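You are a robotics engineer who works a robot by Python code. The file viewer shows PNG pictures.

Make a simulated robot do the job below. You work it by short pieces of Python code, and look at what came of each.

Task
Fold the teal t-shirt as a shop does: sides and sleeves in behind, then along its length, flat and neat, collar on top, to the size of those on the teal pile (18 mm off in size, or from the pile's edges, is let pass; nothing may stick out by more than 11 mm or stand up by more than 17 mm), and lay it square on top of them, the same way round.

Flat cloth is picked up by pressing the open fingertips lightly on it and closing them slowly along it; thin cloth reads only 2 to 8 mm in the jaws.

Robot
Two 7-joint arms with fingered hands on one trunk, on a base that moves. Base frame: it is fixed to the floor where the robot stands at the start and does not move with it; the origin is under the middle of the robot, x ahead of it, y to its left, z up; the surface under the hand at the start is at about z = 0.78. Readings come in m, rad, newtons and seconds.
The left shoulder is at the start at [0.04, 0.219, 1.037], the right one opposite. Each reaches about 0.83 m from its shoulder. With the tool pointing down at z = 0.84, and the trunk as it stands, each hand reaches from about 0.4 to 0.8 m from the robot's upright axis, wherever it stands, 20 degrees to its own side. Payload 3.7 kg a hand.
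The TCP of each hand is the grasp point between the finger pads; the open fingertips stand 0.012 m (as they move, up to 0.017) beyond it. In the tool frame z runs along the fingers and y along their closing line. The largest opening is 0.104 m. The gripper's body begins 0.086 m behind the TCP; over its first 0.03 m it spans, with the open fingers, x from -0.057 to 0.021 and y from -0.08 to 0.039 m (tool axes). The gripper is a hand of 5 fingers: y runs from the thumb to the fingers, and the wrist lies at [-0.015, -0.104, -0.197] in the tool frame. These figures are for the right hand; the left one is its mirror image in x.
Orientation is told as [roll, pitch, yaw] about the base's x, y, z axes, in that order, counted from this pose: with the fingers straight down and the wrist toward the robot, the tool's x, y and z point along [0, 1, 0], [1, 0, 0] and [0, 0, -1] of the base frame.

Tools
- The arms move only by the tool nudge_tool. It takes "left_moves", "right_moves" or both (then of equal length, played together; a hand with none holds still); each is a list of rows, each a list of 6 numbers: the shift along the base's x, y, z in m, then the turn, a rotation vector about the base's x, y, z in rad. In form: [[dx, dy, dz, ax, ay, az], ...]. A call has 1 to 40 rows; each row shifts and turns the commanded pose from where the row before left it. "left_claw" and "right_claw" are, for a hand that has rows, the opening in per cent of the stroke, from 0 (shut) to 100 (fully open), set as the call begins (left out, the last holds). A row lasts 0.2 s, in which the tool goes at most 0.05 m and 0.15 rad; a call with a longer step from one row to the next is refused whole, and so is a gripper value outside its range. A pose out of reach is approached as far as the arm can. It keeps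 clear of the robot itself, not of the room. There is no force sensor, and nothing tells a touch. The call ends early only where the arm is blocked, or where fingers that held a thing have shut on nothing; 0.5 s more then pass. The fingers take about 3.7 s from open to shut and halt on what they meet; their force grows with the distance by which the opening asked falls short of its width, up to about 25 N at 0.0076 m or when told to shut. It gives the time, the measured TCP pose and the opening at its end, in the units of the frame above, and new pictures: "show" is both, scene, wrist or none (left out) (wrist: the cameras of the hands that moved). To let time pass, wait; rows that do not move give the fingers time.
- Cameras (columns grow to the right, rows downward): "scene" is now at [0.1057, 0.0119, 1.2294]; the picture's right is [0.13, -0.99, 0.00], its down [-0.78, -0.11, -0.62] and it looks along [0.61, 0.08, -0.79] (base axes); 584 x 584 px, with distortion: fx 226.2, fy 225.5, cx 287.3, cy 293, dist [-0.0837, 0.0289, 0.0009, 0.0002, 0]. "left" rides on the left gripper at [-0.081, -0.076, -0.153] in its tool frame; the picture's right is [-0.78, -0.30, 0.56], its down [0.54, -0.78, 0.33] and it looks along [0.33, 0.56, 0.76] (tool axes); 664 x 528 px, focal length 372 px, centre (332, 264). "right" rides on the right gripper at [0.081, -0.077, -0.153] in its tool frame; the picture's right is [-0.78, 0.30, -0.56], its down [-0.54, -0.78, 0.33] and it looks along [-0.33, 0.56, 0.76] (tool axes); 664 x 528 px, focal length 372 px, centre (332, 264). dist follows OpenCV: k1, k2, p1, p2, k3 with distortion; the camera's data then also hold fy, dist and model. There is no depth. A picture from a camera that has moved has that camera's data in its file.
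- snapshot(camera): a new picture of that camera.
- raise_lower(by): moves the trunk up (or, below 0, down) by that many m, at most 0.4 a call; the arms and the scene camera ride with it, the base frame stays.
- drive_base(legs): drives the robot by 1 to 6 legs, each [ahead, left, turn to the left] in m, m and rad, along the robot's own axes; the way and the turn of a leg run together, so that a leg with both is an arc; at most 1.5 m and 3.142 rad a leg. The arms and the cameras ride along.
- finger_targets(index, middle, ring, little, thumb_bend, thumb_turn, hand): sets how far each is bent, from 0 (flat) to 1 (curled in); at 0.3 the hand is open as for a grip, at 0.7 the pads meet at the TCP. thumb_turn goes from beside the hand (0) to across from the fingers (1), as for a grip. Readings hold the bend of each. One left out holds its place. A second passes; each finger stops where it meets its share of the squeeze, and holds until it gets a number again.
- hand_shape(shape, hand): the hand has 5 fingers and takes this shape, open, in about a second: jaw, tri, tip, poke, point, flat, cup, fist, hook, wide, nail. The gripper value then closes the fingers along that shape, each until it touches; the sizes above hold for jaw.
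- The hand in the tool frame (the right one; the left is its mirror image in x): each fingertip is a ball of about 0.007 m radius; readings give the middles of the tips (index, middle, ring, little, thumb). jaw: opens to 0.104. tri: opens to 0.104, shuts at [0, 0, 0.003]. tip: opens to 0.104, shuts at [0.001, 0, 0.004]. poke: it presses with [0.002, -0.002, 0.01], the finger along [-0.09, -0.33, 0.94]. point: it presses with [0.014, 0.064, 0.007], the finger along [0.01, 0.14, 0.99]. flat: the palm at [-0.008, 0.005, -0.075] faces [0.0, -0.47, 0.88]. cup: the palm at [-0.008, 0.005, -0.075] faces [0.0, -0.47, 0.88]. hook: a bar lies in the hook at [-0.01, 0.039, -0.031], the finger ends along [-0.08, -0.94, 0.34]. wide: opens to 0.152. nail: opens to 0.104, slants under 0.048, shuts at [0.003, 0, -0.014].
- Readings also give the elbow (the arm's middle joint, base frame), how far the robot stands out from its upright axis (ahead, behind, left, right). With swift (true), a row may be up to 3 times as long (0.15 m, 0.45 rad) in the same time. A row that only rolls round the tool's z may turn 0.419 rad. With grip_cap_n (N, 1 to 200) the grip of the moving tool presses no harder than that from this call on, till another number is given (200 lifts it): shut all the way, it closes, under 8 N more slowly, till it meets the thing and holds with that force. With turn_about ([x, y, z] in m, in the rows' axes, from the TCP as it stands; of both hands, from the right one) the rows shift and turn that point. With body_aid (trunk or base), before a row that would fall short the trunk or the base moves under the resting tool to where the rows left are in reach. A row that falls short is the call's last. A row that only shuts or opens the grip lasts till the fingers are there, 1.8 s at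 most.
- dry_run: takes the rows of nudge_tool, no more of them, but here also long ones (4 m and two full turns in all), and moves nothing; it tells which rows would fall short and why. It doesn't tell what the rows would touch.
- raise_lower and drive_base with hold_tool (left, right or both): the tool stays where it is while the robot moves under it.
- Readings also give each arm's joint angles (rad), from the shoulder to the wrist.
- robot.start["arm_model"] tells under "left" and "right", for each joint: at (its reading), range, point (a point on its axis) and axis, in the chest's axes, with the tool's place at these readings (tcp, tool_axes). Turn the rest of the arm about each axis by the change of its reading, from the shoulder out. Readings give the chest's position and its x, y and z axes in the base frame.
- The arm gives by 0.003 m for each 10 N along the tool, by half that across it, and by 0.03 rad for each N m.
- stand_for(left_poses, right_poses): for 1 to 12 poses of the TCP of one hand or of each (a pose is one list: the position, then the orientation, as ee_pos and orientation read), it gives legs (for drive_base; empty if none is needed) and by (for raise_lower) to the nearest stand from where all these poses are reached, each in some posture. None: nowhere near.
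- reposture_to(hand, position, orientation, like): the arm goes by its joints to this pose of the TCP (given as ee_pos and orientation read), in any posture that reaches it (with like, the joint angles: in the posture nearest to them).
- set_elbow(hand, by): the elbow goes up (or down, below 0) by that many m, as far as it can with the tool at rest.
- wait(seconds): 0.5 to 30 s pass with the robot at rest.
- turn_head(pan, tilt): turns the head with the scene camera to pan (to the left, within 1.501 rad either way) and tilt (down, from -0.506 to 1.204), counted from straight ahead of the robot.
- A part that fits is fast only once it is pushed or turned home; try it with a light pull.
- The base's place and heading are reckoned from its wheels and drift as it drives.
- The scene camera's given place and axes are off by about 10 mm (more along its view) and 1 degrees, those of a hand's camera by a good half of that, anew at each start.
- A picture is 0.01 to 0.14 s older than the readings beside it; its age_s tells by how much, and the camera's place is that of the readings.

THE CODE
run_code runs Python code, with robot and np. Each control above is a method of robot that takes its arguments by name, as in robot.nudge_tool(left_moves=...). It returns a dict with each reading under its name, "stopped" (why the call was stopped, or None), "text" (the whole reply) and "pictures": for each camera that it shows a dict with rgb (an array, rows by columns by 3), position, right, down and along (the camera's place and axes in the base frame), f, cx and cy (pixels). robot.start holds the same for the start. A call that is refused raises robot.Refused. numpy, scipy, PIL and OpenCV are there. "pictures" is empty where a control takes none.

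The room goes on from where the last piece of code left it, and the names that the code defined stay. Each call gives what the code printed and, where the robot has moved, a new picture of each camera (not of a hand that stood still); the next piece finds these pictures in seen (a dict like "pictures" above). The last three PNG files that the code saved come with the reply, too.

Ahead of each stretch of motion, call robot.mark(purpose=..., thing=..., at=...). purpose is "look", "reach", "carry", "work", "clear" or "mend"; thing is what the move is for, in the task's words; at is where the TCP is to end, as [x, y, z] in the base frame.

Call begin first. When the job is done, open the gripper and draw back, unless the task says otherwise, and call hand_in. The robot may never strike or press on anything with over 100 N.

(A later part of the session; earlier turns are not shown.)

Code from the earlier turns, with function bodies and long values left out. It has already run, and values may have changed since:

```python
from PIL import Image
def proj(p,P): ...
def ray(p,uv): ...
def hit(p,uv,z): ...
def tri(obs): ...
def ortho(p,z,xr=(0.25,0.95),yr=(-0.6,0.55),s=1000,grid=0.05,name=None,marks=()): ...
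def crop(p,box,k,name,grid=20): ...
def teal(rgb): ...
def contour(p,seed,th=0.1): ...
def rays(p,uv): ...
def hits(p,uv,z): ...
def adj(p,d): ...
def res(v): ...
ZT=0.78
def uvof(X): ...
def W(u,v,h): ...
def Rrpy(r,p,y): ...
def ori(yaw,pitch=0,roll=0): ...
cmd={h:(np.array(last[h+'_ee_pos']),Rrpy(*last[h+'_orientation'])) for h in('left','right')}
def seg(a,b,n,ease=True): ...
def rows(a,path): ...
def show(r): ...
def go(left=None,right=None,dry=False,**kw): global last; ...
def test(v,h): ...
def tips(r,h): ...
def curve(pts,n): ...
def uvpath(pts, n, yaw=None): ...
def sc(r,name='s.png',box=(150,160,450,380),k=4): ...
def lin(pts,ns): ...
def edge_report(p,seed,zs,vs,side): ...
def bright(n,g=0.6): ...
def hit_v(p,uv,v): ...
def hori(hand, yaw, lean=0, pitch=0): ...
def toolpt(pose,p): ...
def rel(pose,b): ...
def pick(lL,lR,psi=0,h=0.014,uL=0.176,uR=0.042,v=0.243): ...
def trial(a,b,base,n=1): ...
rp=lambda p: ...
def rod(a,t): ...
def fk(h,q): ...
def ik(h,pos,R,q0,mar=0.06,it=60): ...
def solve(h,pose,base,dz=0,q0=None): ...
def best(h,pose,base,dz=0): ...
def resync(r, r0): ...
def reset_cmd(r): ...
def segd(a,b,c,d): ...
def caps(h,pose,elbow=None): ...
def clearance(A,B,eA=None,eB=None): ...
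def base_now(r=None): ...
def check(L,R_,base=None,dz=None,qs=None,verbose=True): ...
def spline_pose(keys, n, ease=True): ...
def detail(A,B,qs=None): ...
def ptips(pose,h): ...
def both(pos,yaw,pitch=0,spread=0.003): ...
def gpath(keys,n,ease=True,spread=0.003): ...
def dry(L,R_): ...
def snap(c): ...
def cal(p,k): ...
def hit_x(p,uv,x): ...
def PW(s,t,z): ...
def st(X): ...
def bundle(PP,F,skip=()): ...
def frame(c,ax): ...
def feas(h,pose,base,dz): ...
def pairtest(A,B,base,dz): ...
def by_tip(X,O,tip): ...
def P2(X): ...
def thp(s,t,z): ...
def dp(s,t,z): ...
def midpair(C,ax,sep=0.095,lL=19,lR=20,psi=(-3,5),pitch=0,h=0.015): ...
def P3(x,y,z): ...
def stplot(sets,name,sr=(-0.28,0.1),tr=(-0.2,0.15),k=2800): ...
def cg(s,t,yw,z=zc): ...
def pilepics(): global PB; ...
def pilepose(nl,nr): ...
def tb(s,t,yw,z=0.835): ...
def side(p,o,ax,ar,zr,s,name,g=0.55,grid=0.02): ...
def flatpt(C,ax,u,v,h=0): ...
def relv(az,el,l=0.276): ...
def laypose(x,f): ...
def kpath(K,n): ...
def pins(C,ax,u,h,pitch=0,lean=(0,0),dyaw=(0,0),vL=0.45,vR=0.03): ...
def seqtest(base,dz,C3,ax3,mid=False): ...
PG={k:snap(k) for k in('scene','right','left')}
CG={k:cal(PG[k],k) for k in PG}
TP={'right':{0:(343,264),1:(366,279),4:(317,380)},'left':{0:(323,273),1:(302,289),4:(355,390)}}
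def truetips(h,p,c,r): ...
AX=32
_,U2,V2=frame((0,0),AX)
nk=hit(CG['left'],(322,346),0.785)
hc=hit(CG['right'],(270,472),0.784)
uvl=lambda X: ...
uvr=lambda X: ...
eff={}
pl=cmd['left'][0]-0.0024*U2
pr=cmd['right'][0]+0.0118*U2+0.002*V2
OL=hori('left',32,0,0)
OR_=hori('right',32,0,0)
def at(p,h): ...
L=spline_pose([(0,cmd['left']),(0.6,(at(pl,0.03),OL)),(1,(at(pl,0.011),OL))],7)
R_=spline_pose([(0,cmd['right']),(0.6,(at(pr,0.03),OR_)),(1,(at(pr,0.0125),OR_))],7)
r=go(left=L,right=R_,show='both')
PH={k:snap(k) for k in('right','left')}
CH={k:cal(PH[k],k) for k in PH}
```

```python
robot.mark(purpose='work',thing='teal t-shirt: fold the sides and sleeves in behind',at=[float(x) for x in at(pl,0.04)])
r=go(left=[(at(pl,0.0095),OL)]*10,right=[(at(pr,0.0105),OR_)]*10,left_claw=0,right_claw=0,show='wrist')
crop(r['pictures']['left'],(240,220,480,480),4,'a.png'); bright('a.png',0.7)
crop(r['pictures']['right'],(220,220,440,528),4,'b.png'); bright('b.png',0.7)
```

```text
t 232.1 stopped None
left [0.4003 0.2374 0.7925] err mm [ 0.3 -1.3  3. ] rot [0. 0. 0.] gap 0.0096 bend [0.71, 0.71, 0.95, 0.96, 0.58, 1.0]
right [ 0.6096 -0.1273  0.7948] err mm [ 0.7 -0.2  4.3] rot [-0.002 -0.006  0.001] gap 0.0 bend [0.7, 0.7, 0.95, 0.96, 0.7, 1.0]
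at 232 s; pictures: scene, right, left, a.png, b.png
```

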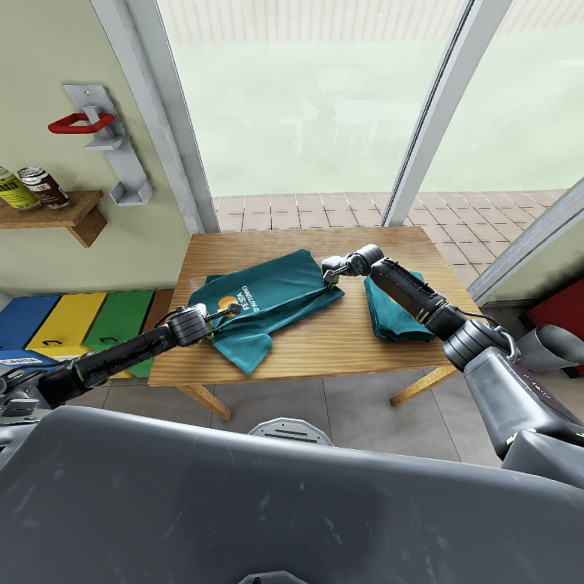

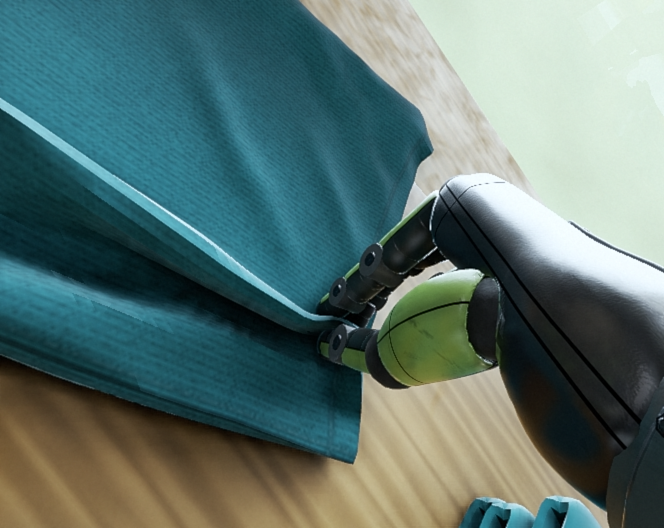

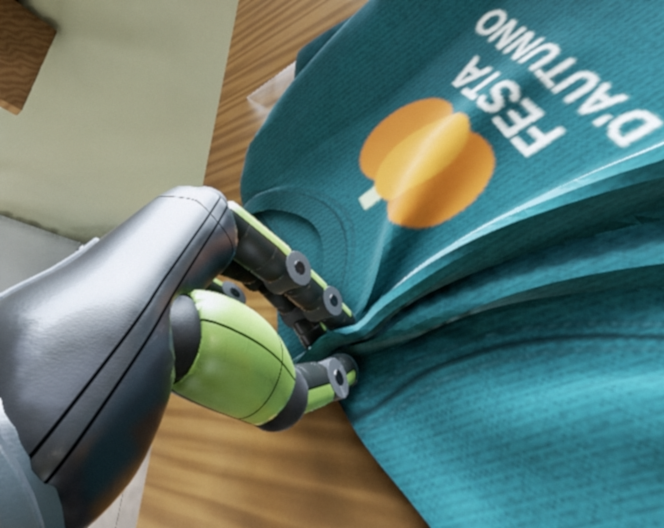

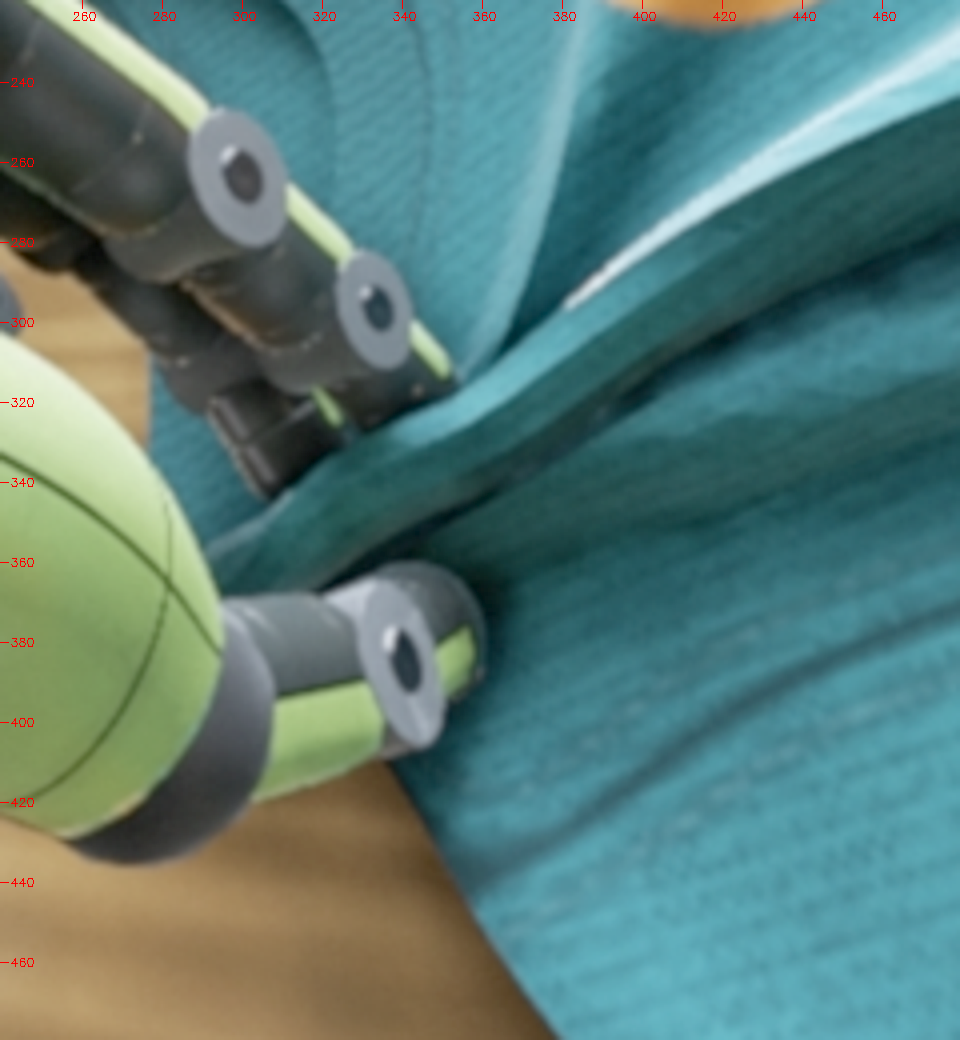

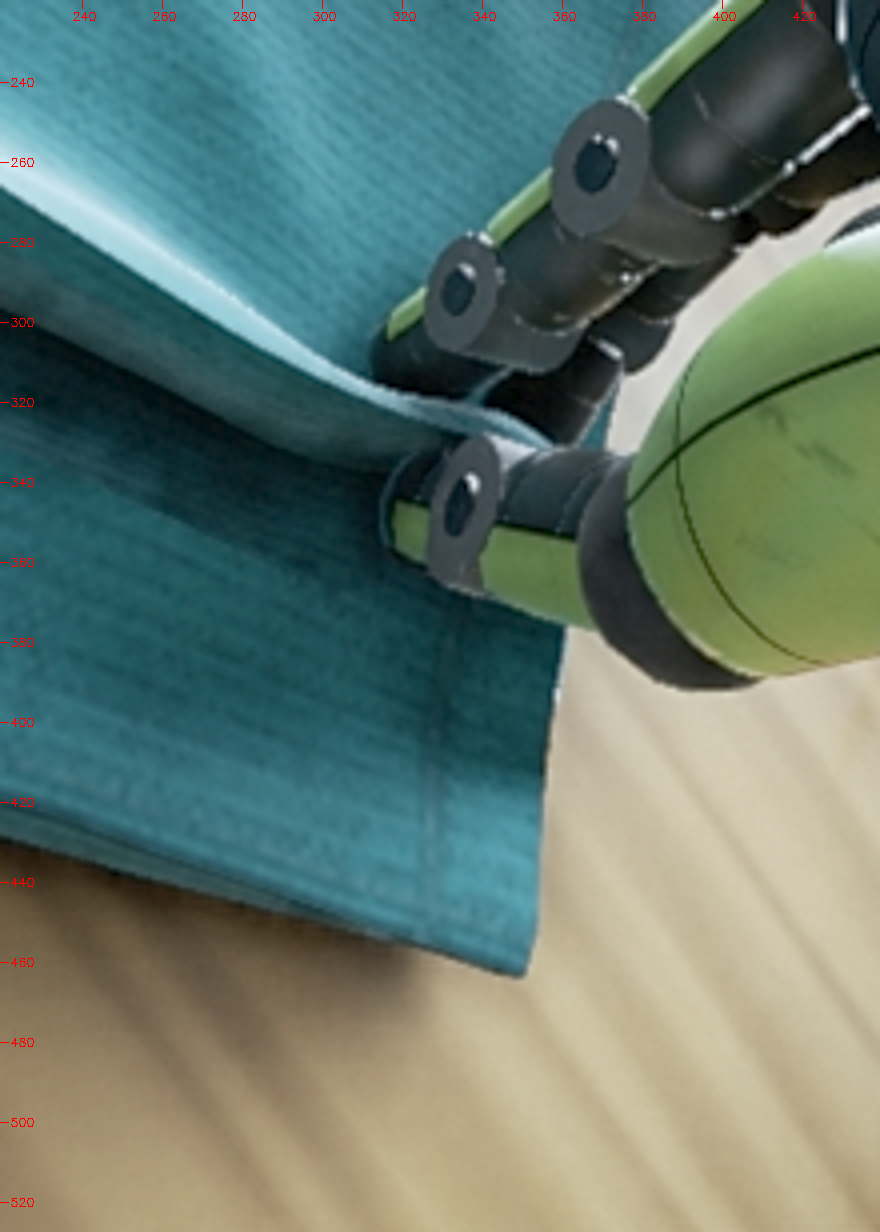

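```python
r=go(left=[(at(pl,0.0112),OL)]*5,right=[(at(pr,0.0125),OR_)]*5,left_claw=0,right_claw=0,show='wrist')
crop(r['pictures']['left'],(240,220,480,480),4,'a.png'); bright('a.png',0.7)
```

```text
t 233.8 stopped None
left [0.3996 0.2376 0.7926] err mm [-0.4 -1.1  1.4] rot [ 0.001  0.003 -0.002] gap 0.0 bend [0.71, 0.72, 1.0, 1.0, 0.63, 1.0]
right [ 0.6083 -0.1284  0.7949] err mm [-0.6 -1.3  2.4] rot [-0.004 -0.003  0.001] gap 0.0 bend [0.7, 0.7, 1.0, 1.0, 0.7, 1.0]
at 234 s; pictures: scene, left, a.png
```

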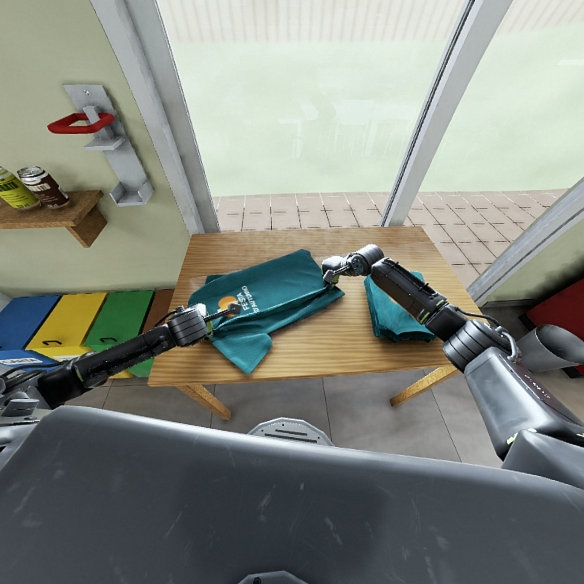

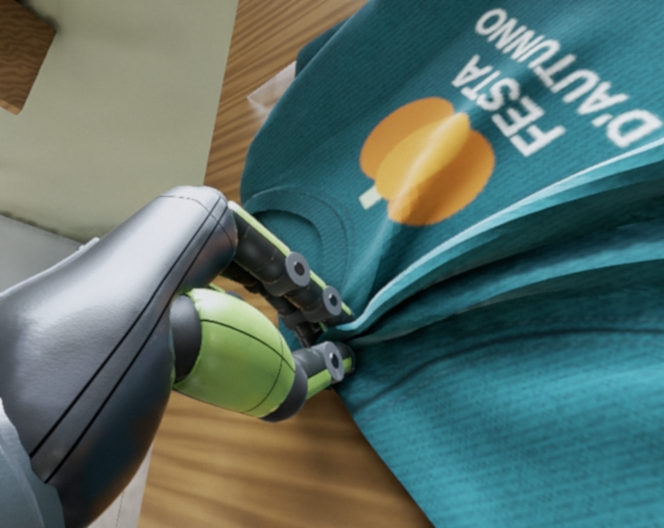

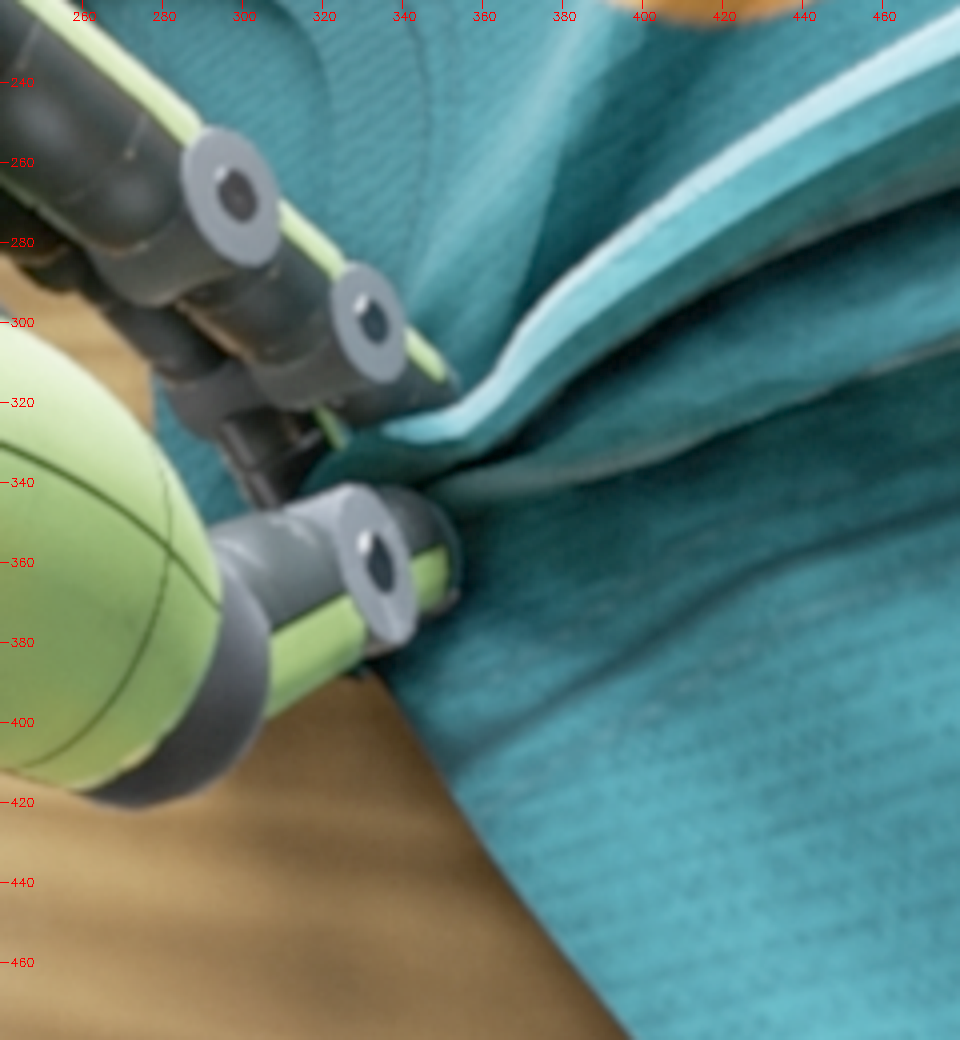

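```python
hs=(0.013,0.018,0.03,0.045,0.06)
r=go(left=[(at(pl,h),OL) for h in hs],right=[(at(pr,h+0.001),OR_) for h in hs],show='both')
crop(r['pictures']['left'],(240,200,560,480),4,'a.png'); bright('a.png',0.7)
crop(r['pictures']['scene'],(150,220,390,400),5,'c.png',20); bright('c.png')
```

```text
t 235.3 stopped None
left [0.3997 0.2373 0.8413] err mm [-0.3 -1.4  1.3] rot [ 0.002  0.004 -0.002] gap 0.0 bend [0.71, 0.72, 1.0, 1.0, 0.63, 1.0]
right [ 0.6076 -0.1285  0.8425] err mm [-1.3 -1.4  1.5] rot [-0.004 -0.003  0.001] gap 0.0 bend [0.7, 0.7, 1.0, 1.0, 0.7, 1.0]
at 236 s; pictures: scene, right, left, a.png, c.png
```

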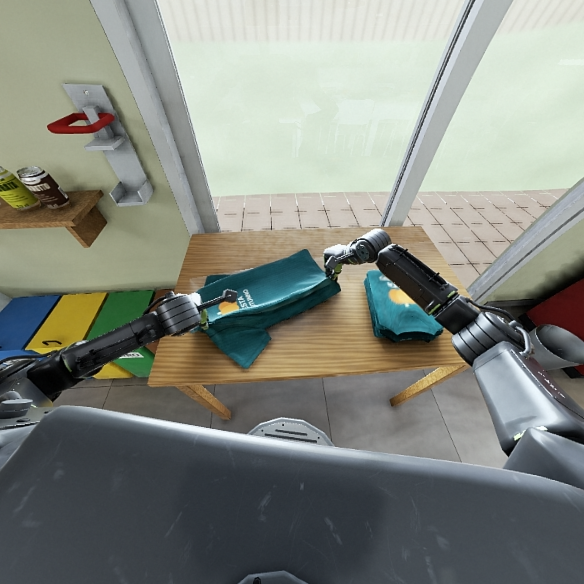

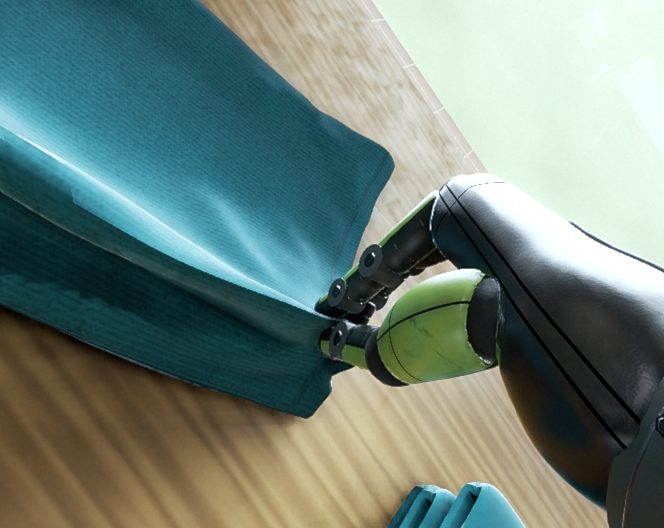

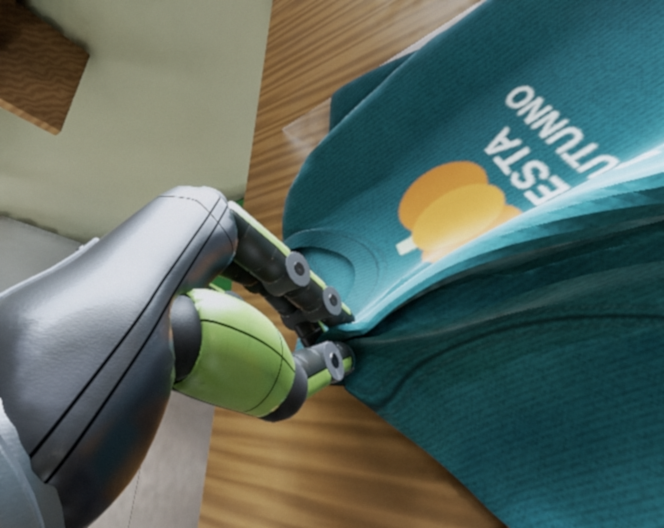

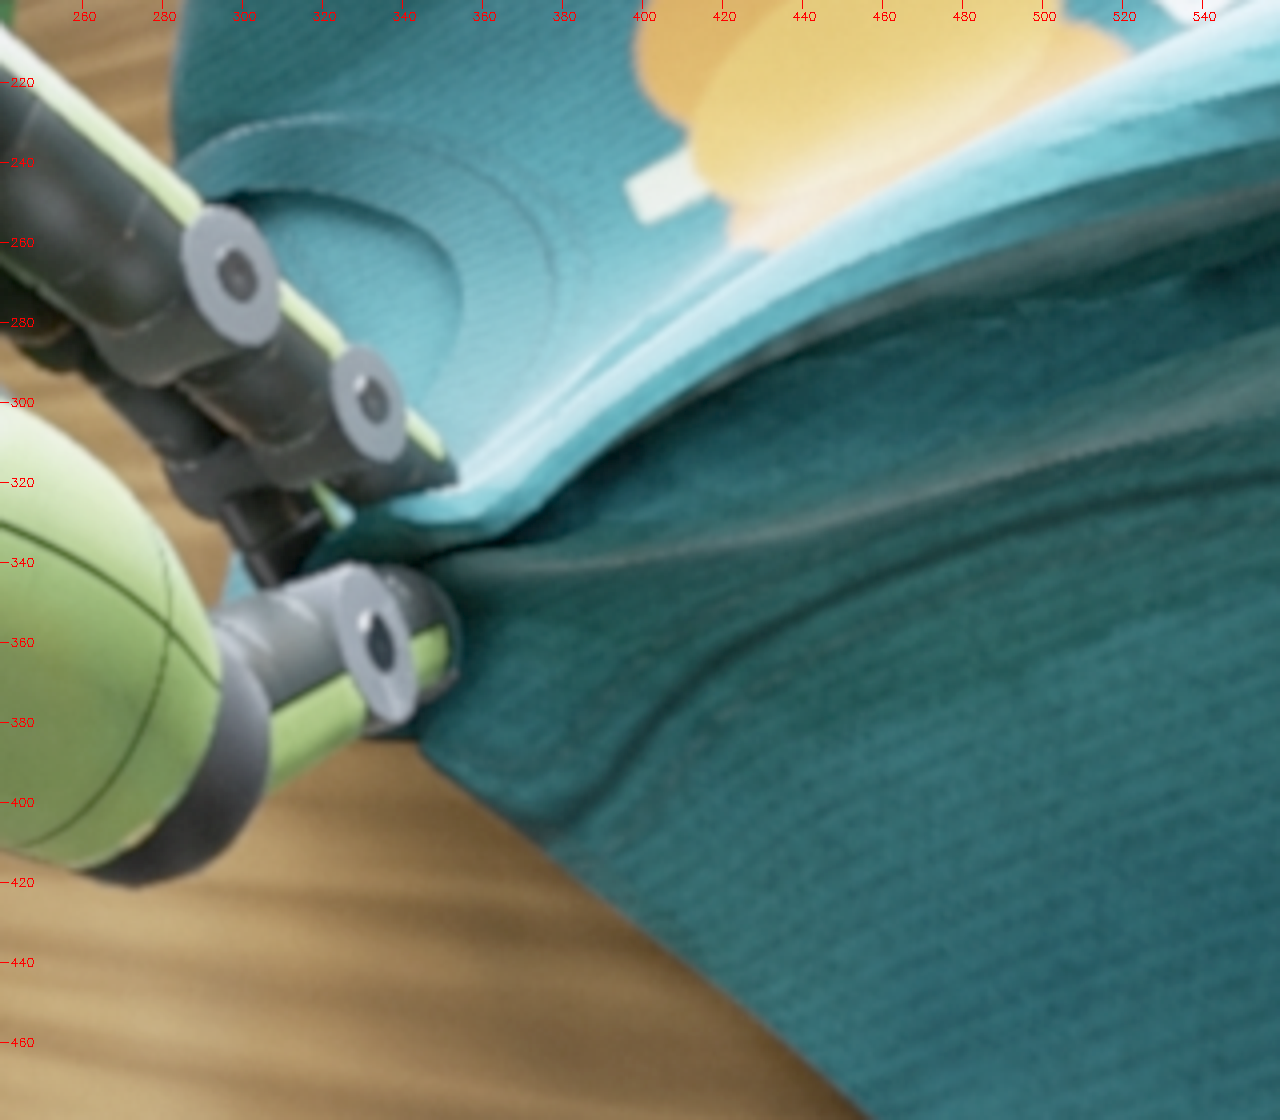

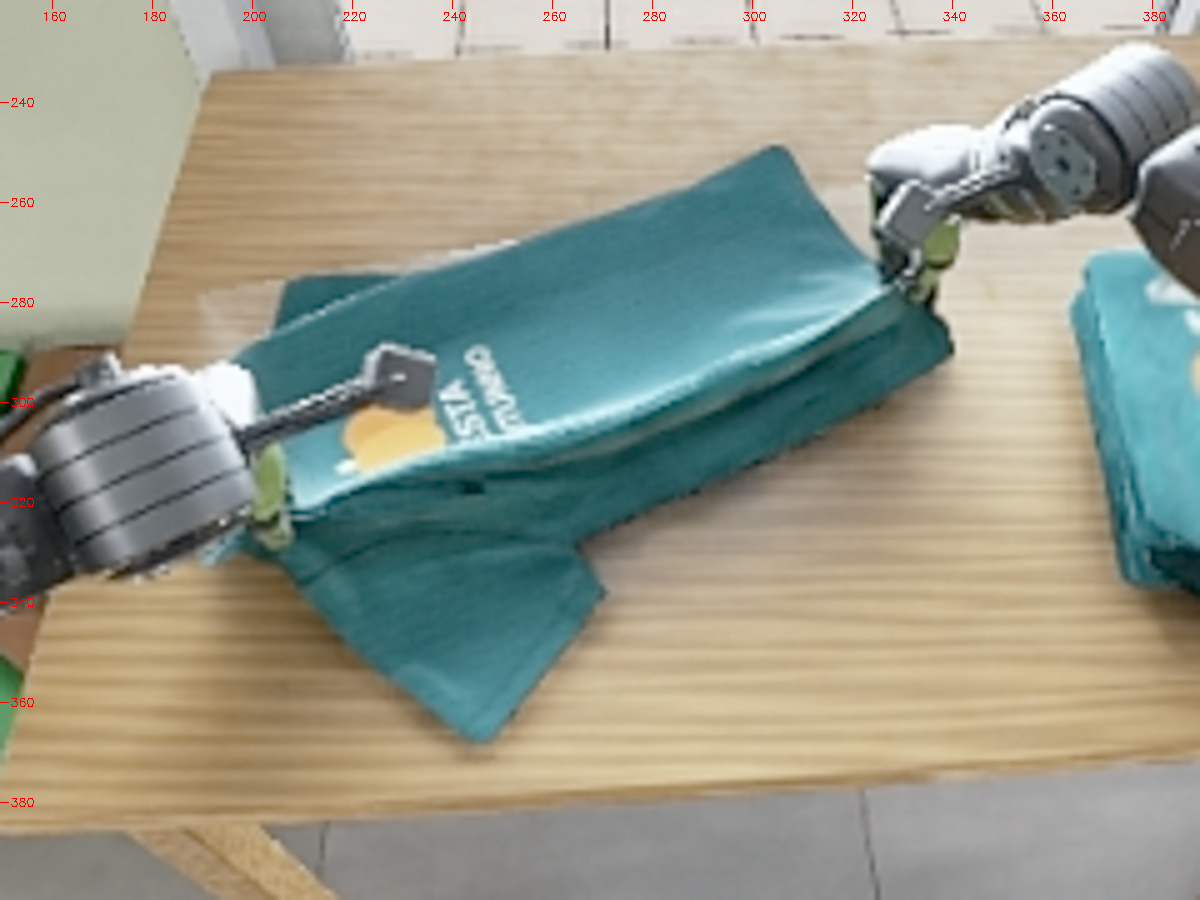

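```python
C3=(0.555,0.08); AX3=20; _,U3,V3=frame(C3,AX3)
def pair2(u,h,ax=AX3,C=C3,pitch=0,dh=0.0,du=0.0048,sp=0.002):
    return (flatpt(C,ax,u+du,0.446+sp/2,h-dh/2),hori('left',ax,0,pitch)),(flatpt(C,ax,u-du,0.0248-sp/2,h+dh/2),hori('right',ax,0,pitch))
def ppath(keys,n,ease=True):
    T=np.r_[0,np.cumsum([max(np.linalg.norm(a[0][0]-b[0][0]),np.linalg.norm(a[1][0]-b[1][0]))+1e-5 for a,b in zip(keys[:-1],keys[1:])])]
    return spline_pose([(t,k[0]) for t,k in zip(T,keys)],n,ease),spline_pose([(t,k[1]) for t,k in zip(T,keys)],n,ease)
keys=[(cmd['left'],cmd['right']),pair2(-0.06,0.17,29),pair2(-0.075,0.31,24),pair2(-0.125,0.40,20,dh=0.01)]
L,R_=ppath(keys,14)
print([round(float(np.linalg.norm(a[0]-b[0])),4) for a,b in zip(L,R_)],L[-1][0],R_[-1][0]); check(L,R_); print(dry(L,R_))
```

```text
[0.4212, 0.4211, 0.4213, 0.4221, 0.4239, 0.4251, 0.4253, 0.4246, 0.4235, 0.4227, 0.4228, 0.4231, 0.4233, 0.4234] [0.37381593 0.22635786 1.175     ] [ 0.5095378  -0.17460345  1.185     ]
[(0, 0, 213), (0, 0, 213), (0, 0, 213), (0, 0, 214), (0, 0, 215), (0, 0, 217), (0, 0, 217), (0, 0, 216), (0, 0, 215), (0, 0, 214), (0, 0, 214), (0, 0, 215), (0, 0, 215), (0, 0, 215)]
every row is in reach
at 236 s; pictures: scene
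```

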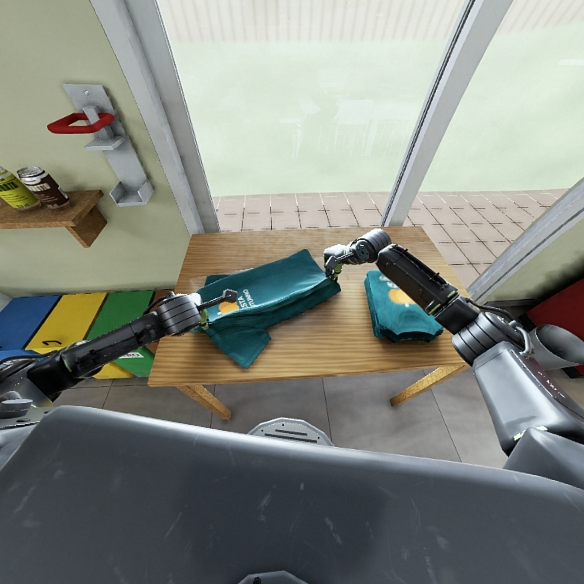

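```python
def fixsep(L,R_,d=0.4228):
    o=[[],[]]
    for a,b in zip(L,R_):
        m=(a[0]+b[0])/2; v=a[0]-b[0]; n=np.linalg.norm(v); v=v/n*min(n,d)
        o[0].append((m+v/2,a[1])); o[1].append((m-v/2,b[1]))
    return o
L,R_=fixsep(L,R_)
r=go(left=L,right=R_,show='both')
PI={k:snap(k) for k in('scene','right','left')}; CI={k:cal(PI[k],k) for k in PI}
crop(PI['scene'],(130,150,430,420),4,'c.png',20); bright('c.png',0.5)
Image.fromarray(PI['right']['rgb']).resize((1328,1056),Image.BICUBIC).save('b.png'); bright('b.png',0.5)
Image.fromarray(PI['left']['rgb']).resize((1328,1056),Image.BICUBIC).save('a.png'); bright('a.png',0.5)
```

```text
t 238.8 stopped None
left [0.3731 0.2251 1.1761] err mm [-0.8 -1.   1.1] rot [-0.002 -0.001  0.005] gap 0.0 bend [0.71, 0.72, 1.0, 1.0, 0.63, 1.0]
right [ 0.5084 -0.1755  1.1862] err mm [-1.  -1.2  1.2] rot [ 0.003 -0.001 -0.003] gap 0.0 bend [0.7, 0.7, 1.0, 1.0, 0.7, 1.0]
at 240 s; pictures: scene, right, left, c.png, b.png, a.png
```

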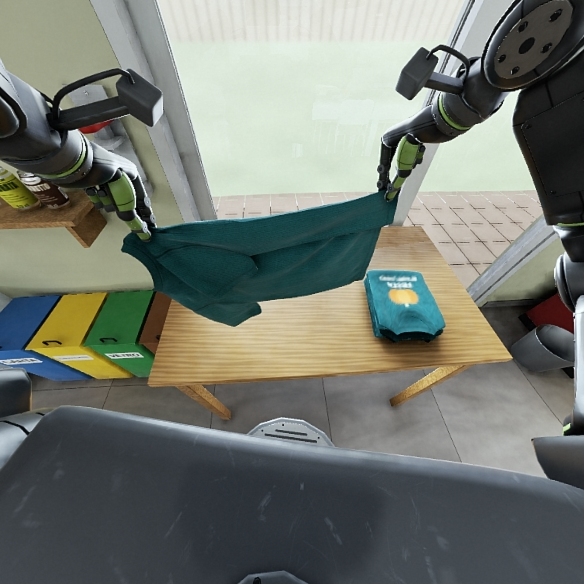

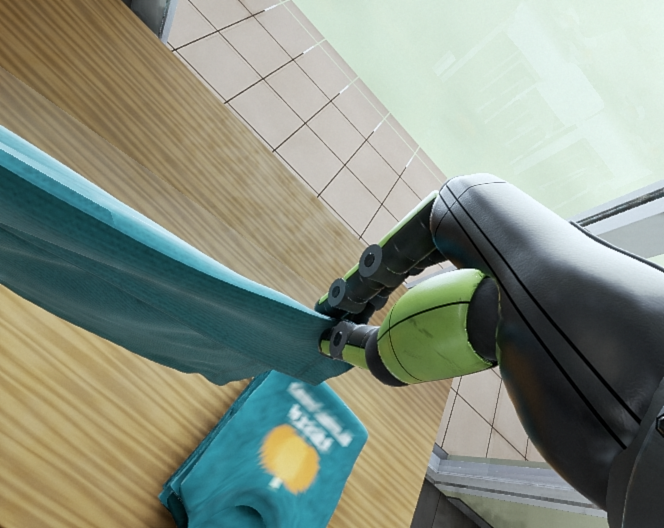

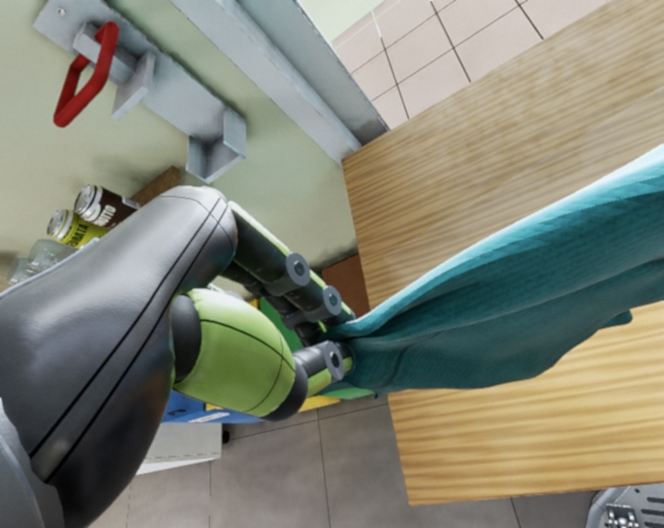

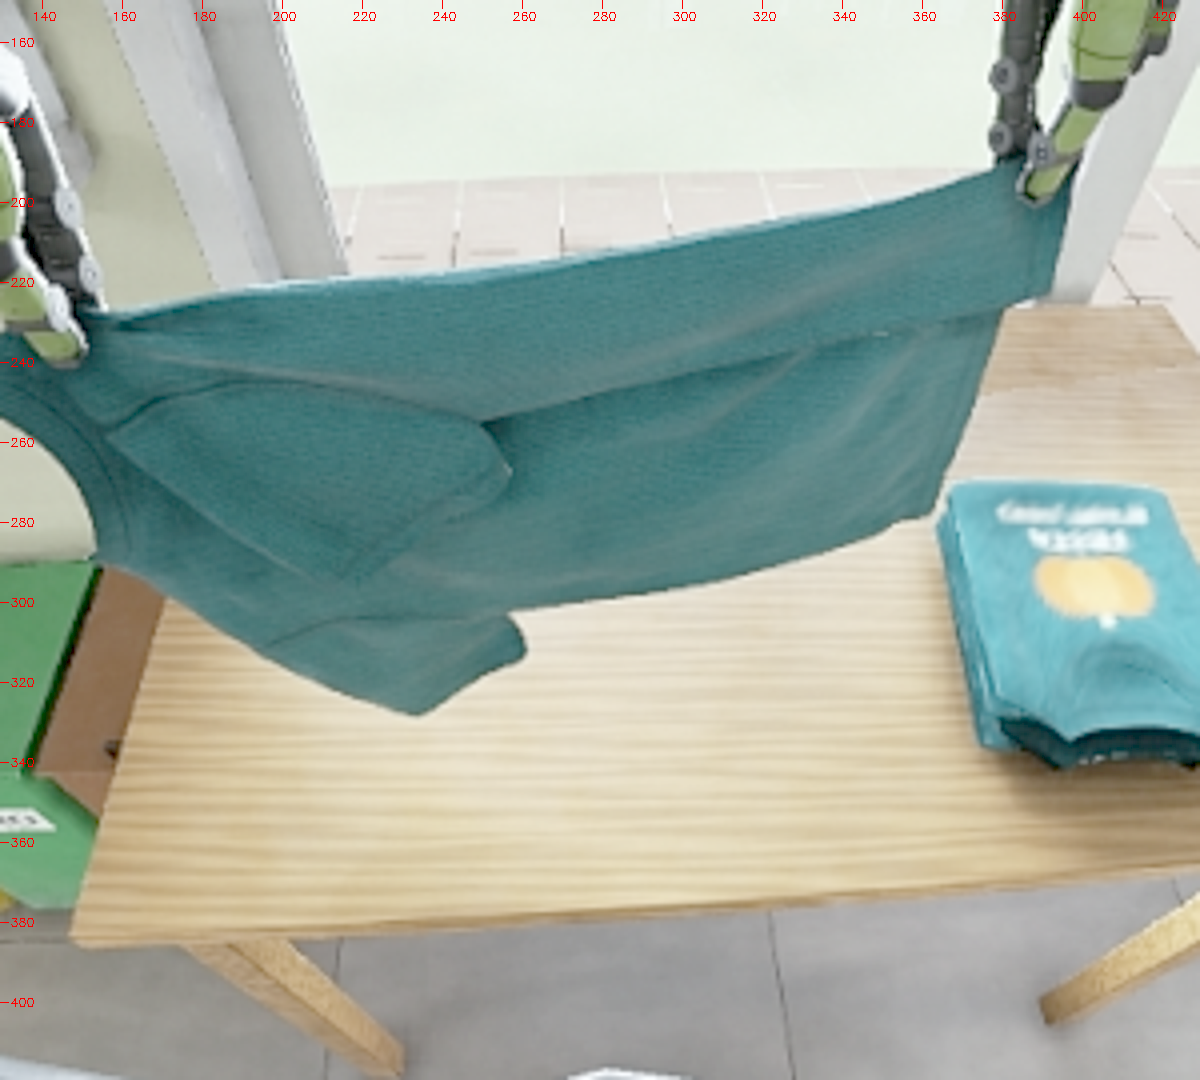

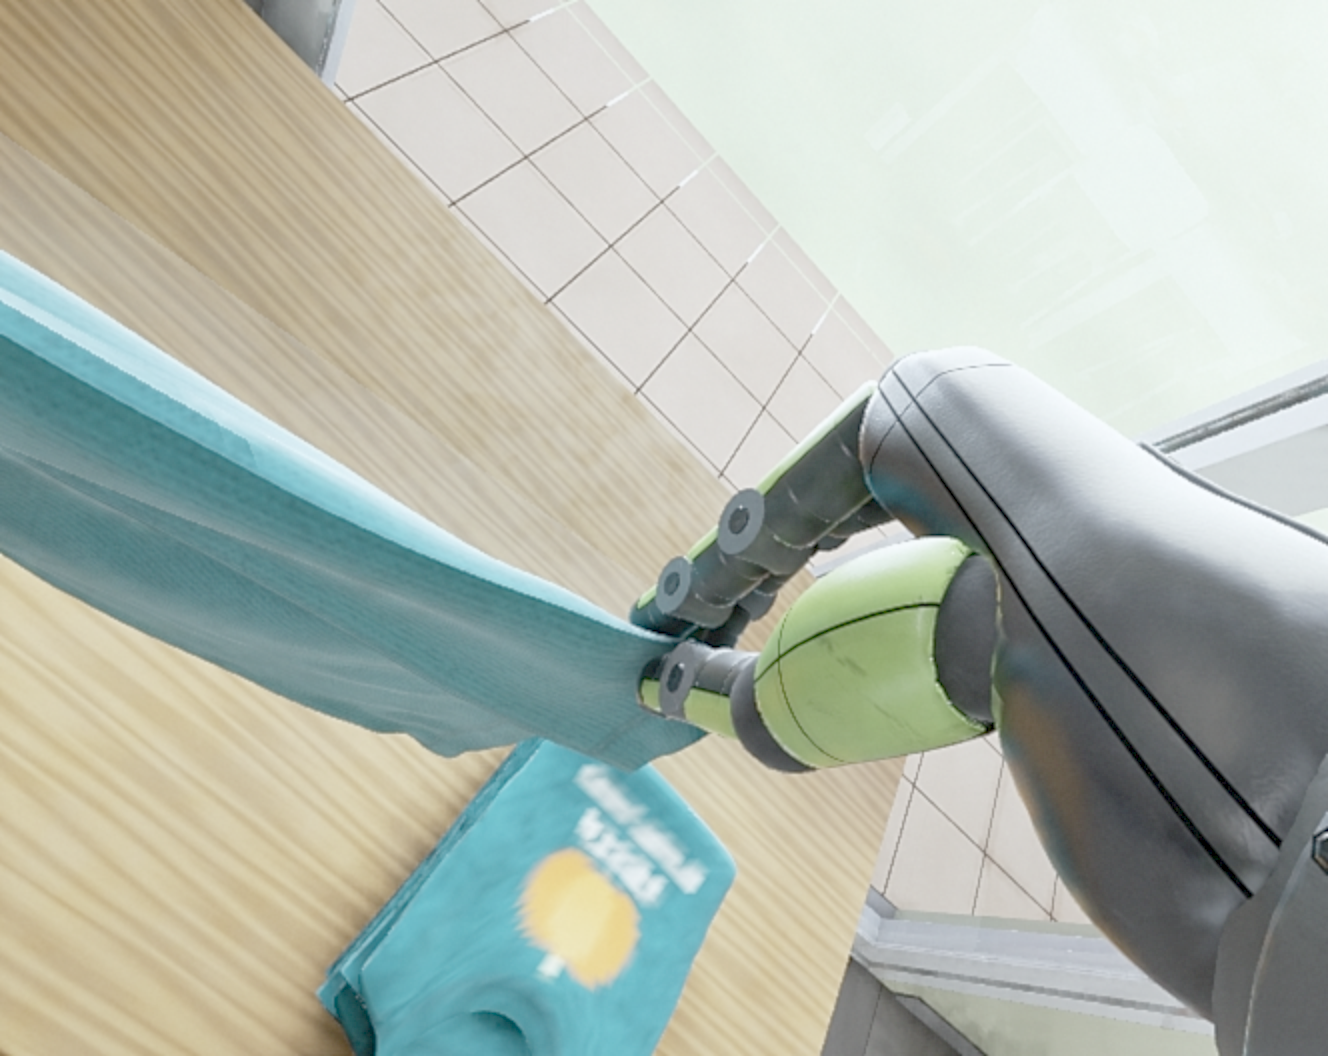

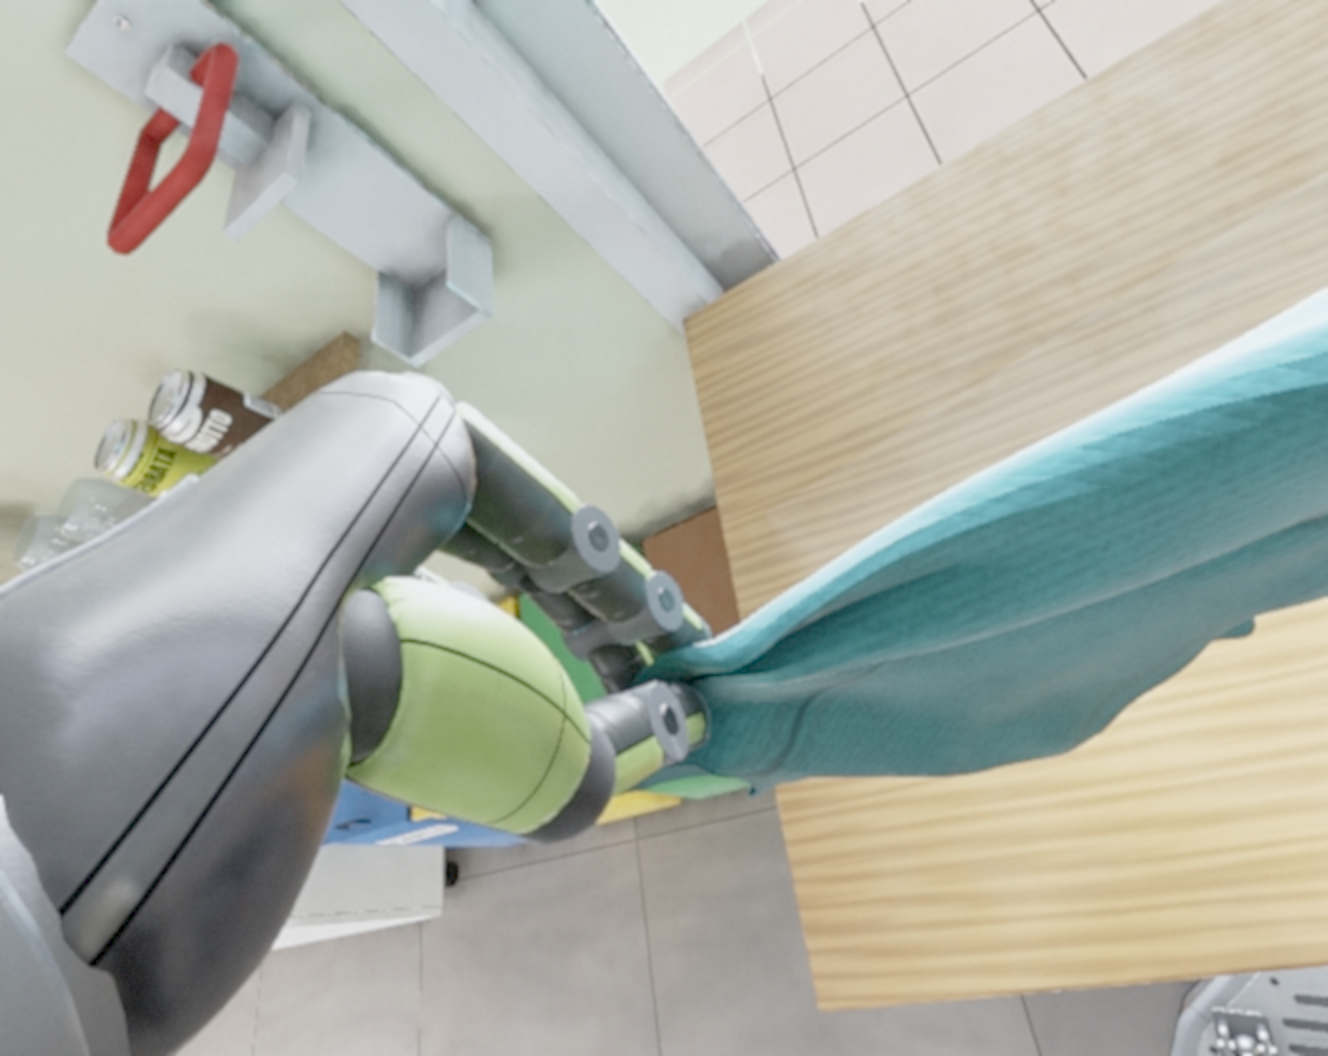

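```python
pl=np.array(r['left_ee_pos']); pr=np.array(r['right_ee_pos'])
d=pr-pl; d[2]=0; d/=np.linalg.norm(d); nrm=np.cross([0,0,1.],d)
side(CI['scene'],(pl[0],pl[1],0),d,(-0.08,0.48),(0.76,1.22),2200,'a.png',0.45)
def onplane(c,uv,off=0):
    v=ray(c,uv); X=c['position']+v*((pl+off*nrm-c['position'])@nrm)/(v@nrm); return round(0.446-(X-pl)@d,4),round(X[2]-(pl[2]+(pr[2]-pl[2])*((X-pl)@d)/0.42),4)
for n,uv in(('near armpit',(250,255)),('near mid',(300,243)),('near hem',(391,223)),('near cuff',(218,296)),('far armpit',(257,302)),('far mid',(310,294)),('far hem',(362,277)),('far cuff',(233,328)),('top mid',(270,215)),('top',(200,220)),('top',(340,203)),('neckL',(153,290))):
    print(n,[onplane(CI['scene'],uv,o) for o in(-0.01,0,0.01)])
X,e=tri([(CI['scene'],(362,277)),(CI['right'],(228,378))]); print('far hem',X,(X-pl)@nrm,X[2]-pr[2],e)
```

```text
near armpit [(np.float64(0.2872), np.float64(-0.0827)), (np.float64(0.2868), np.float64(-0.0916)), (np.float64(0.2865), np.float64(-0.1005))]
near mid [(np.float64(0.1915), np.float64(-0.0749)), (np.float64(0.1882), np.float64(-0.0836)), (np.float64(0.1848), np.float64(-0.0922))]
near hem [(np.float64(0.0037), np.float64(-0.0617)), (np.float64(-0.0056), np.float64(-0.07)), (np.float64(-0.0148), np.float64(-0.0782))]
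near cuff [(np.float64(0.3686), np.float64(-0.181)), (np.float64(0.3707), np.float64(-0.193)), (np.float64(0.3729), np.float64(-0.2049))]
far armpit [(np.float64(0.2882), np.float64(-0.2309)), (np.float64(0.2879), np.float64(-0.2444)), (np.float64(0.2875), np.float64(-0.2579))]
far mid [(np.float64(0.1564), np.float64(-0.2428)), (np.float64(0.152), np.float64(-0.2567)), (np.float64(0.1475), np.float64(-0.2706))]
far hem [(np.float64(0.0229), np.float64(-0.2169)), (np.float64(0.0142), np.float64(-0.23)), (np.float64(0.0056), np.float64(-0.2431))]
far cuff [(np.float64(0.3617), np.float64(-0.323)), (np.float64(0.3637), np.float64(-0.3394)), (np.float64(0.3657), np.float64(-0.3558))]
top mid [(np.float64(0.2457), np.float64(-0.0056)), (np.float64(0.244), np.float64(-0.012)), (np.float64(0.2423), np.float64(-0.0185))]
top [(np.float64(0.3542), np.float64(0.0055)), (np.float64(0.356), np.float64(-0.0006)), (np.float64(0.3577), np.float64(-0.0067))]
top [(np.float64(0.1251), np.float64(-0.002)), (np.float64(0.1197), np.float64(-0.0084)), (np.float64(0.1143), np.float64(-0.0148))]
neckL [(np.float64(0.4815), np.float64(-0.1247)), (np.float64(0.4872), np.float64(-0.1349)), (np.float64(0.493), np.float64(-0.1451))]
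far hem [ 0.53285201 -0.19248905  0.93376027] 0.017730126417355507 -0.2524397273569663 [0.0002195548030946275, 0.0002195548030947161]
at 240 s; pictures: a.png
```

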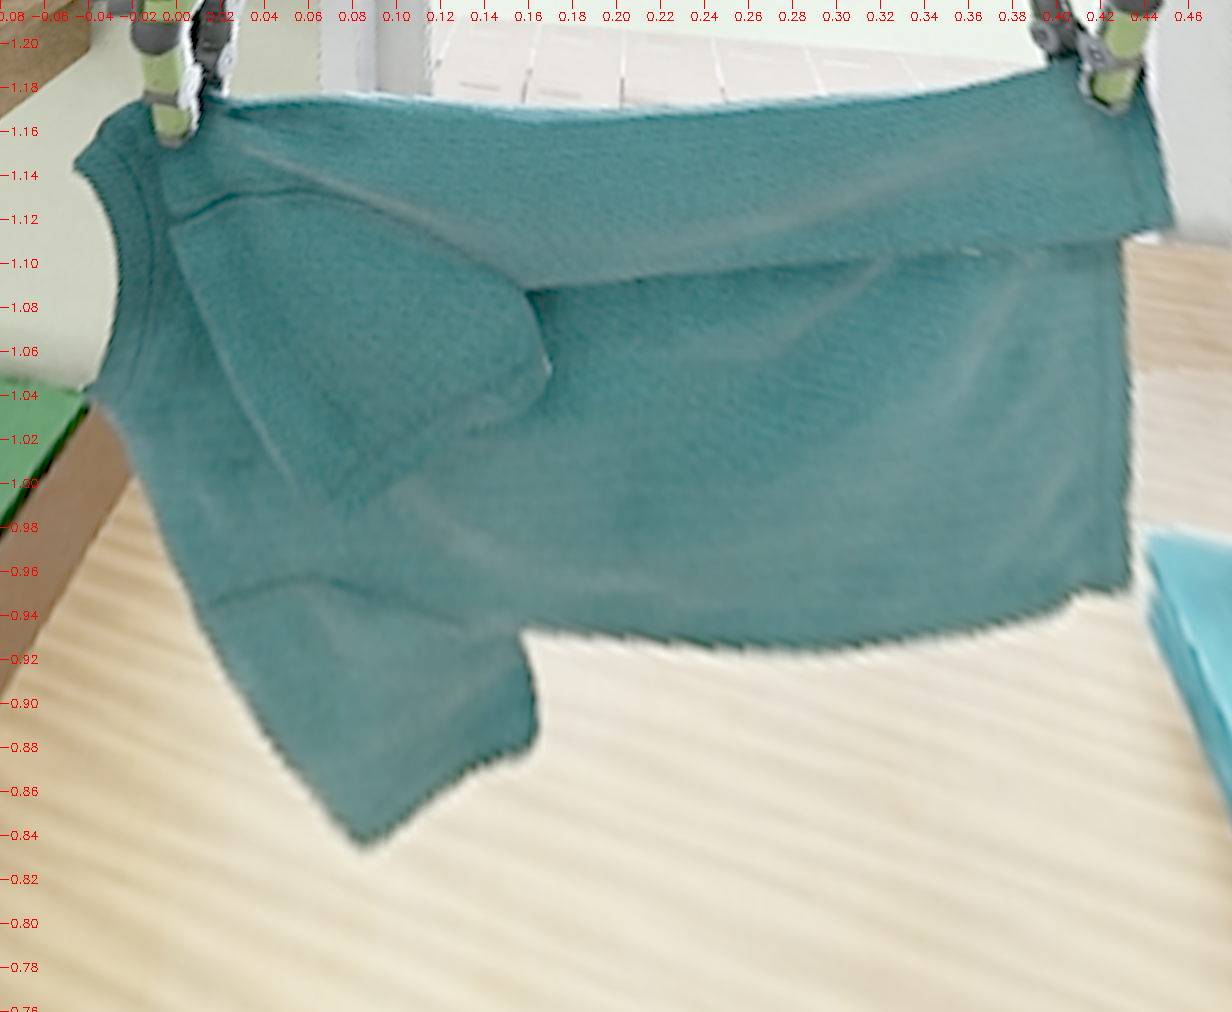

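```python
ks=[(-0.128,0.368,0.01),(-0.105,0.349,0.01),(-0.055,0.335,0.01),(-0.035,0.285,0.01),(-0.012,0.262,0.01),(0.05,0.243,0.012),(0.10,0.205,0.016),(0.122,0.18,0.018)]
keys=[(cmd['left'],cmd['right'])]+[pair2(u,h,dh=dh) for u,h,dh in ks]
L,R_=fixsep(*ppath(keys,20)); check(L,R_); print(dry(L,R_))
robot.mark(purpose='work',thing='teal t-shirt: lay the far side and sleeve under',at=[float(x) for x in L[-1][0]])
r=go(left=L,right=R_,show='both')
PJ={k:snap(k) for k in('scene','right','left')}; CJ={k:cal(PJ[k],k) for k in PJ}
crop(PJ['scene'],(160,190,400,370),5,'c.png',20); bright('c.png',0.5)
Image.fromarray(PJ['right']['rgb']).resize((1328,1056),Image.BICUBIC).save('b.png'); bright('b.png',0.5)
Image.fromarray(PJ['left']['rgb']).resize((1328,1056),Image.BICUBIC).save('a.png'); bright('a.png',0.5)
```

```text
[(0, 0, 214), (0, 0, 214), (0, 0, 214), (0, 0, 214), (0, 0, 214), (0, 0, 214), (0, 0, 214), (0, 0, 214), (0, 0, 214), (0, 0, 214), (0, 0, 214), (0, 0, 214), (0, 0, 214), (0, 0, 214), (0, 0, 215), (0, 0, 215), (0, 0, 215), (0, 0, 215), (0, 4, 215), (0, 9, 215)]
right hand would fall short: row 20 (row 20: the arm is stretched; short by 0.009 m and 0.0 rad; no clear posture reaches the last pose from here; it does with the base 0.1 m ahead and 0.0 to the left; it does with the t
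t 245.7 stopped None
left [0.6062 0.3092 0.9516] err mm [ 0.1 -1.2  0.6] rot [-0.003  0.002 -0.002] gap 0.0 bend [0.71, 0.72, 1.0, 1.0, 0.63, 1.0]
right [ 0.7376 -0.0913  0.9758] err mm [-3.9 -1.6  6.8] rot [-0.001  0.002 -0.002] gap 0.0 bend [0.7, 0.7, 1.0, 1.0, 0.7, 1.0]
at 246 s; pictures: scene, right, left, c.png, b.png, a.png
```

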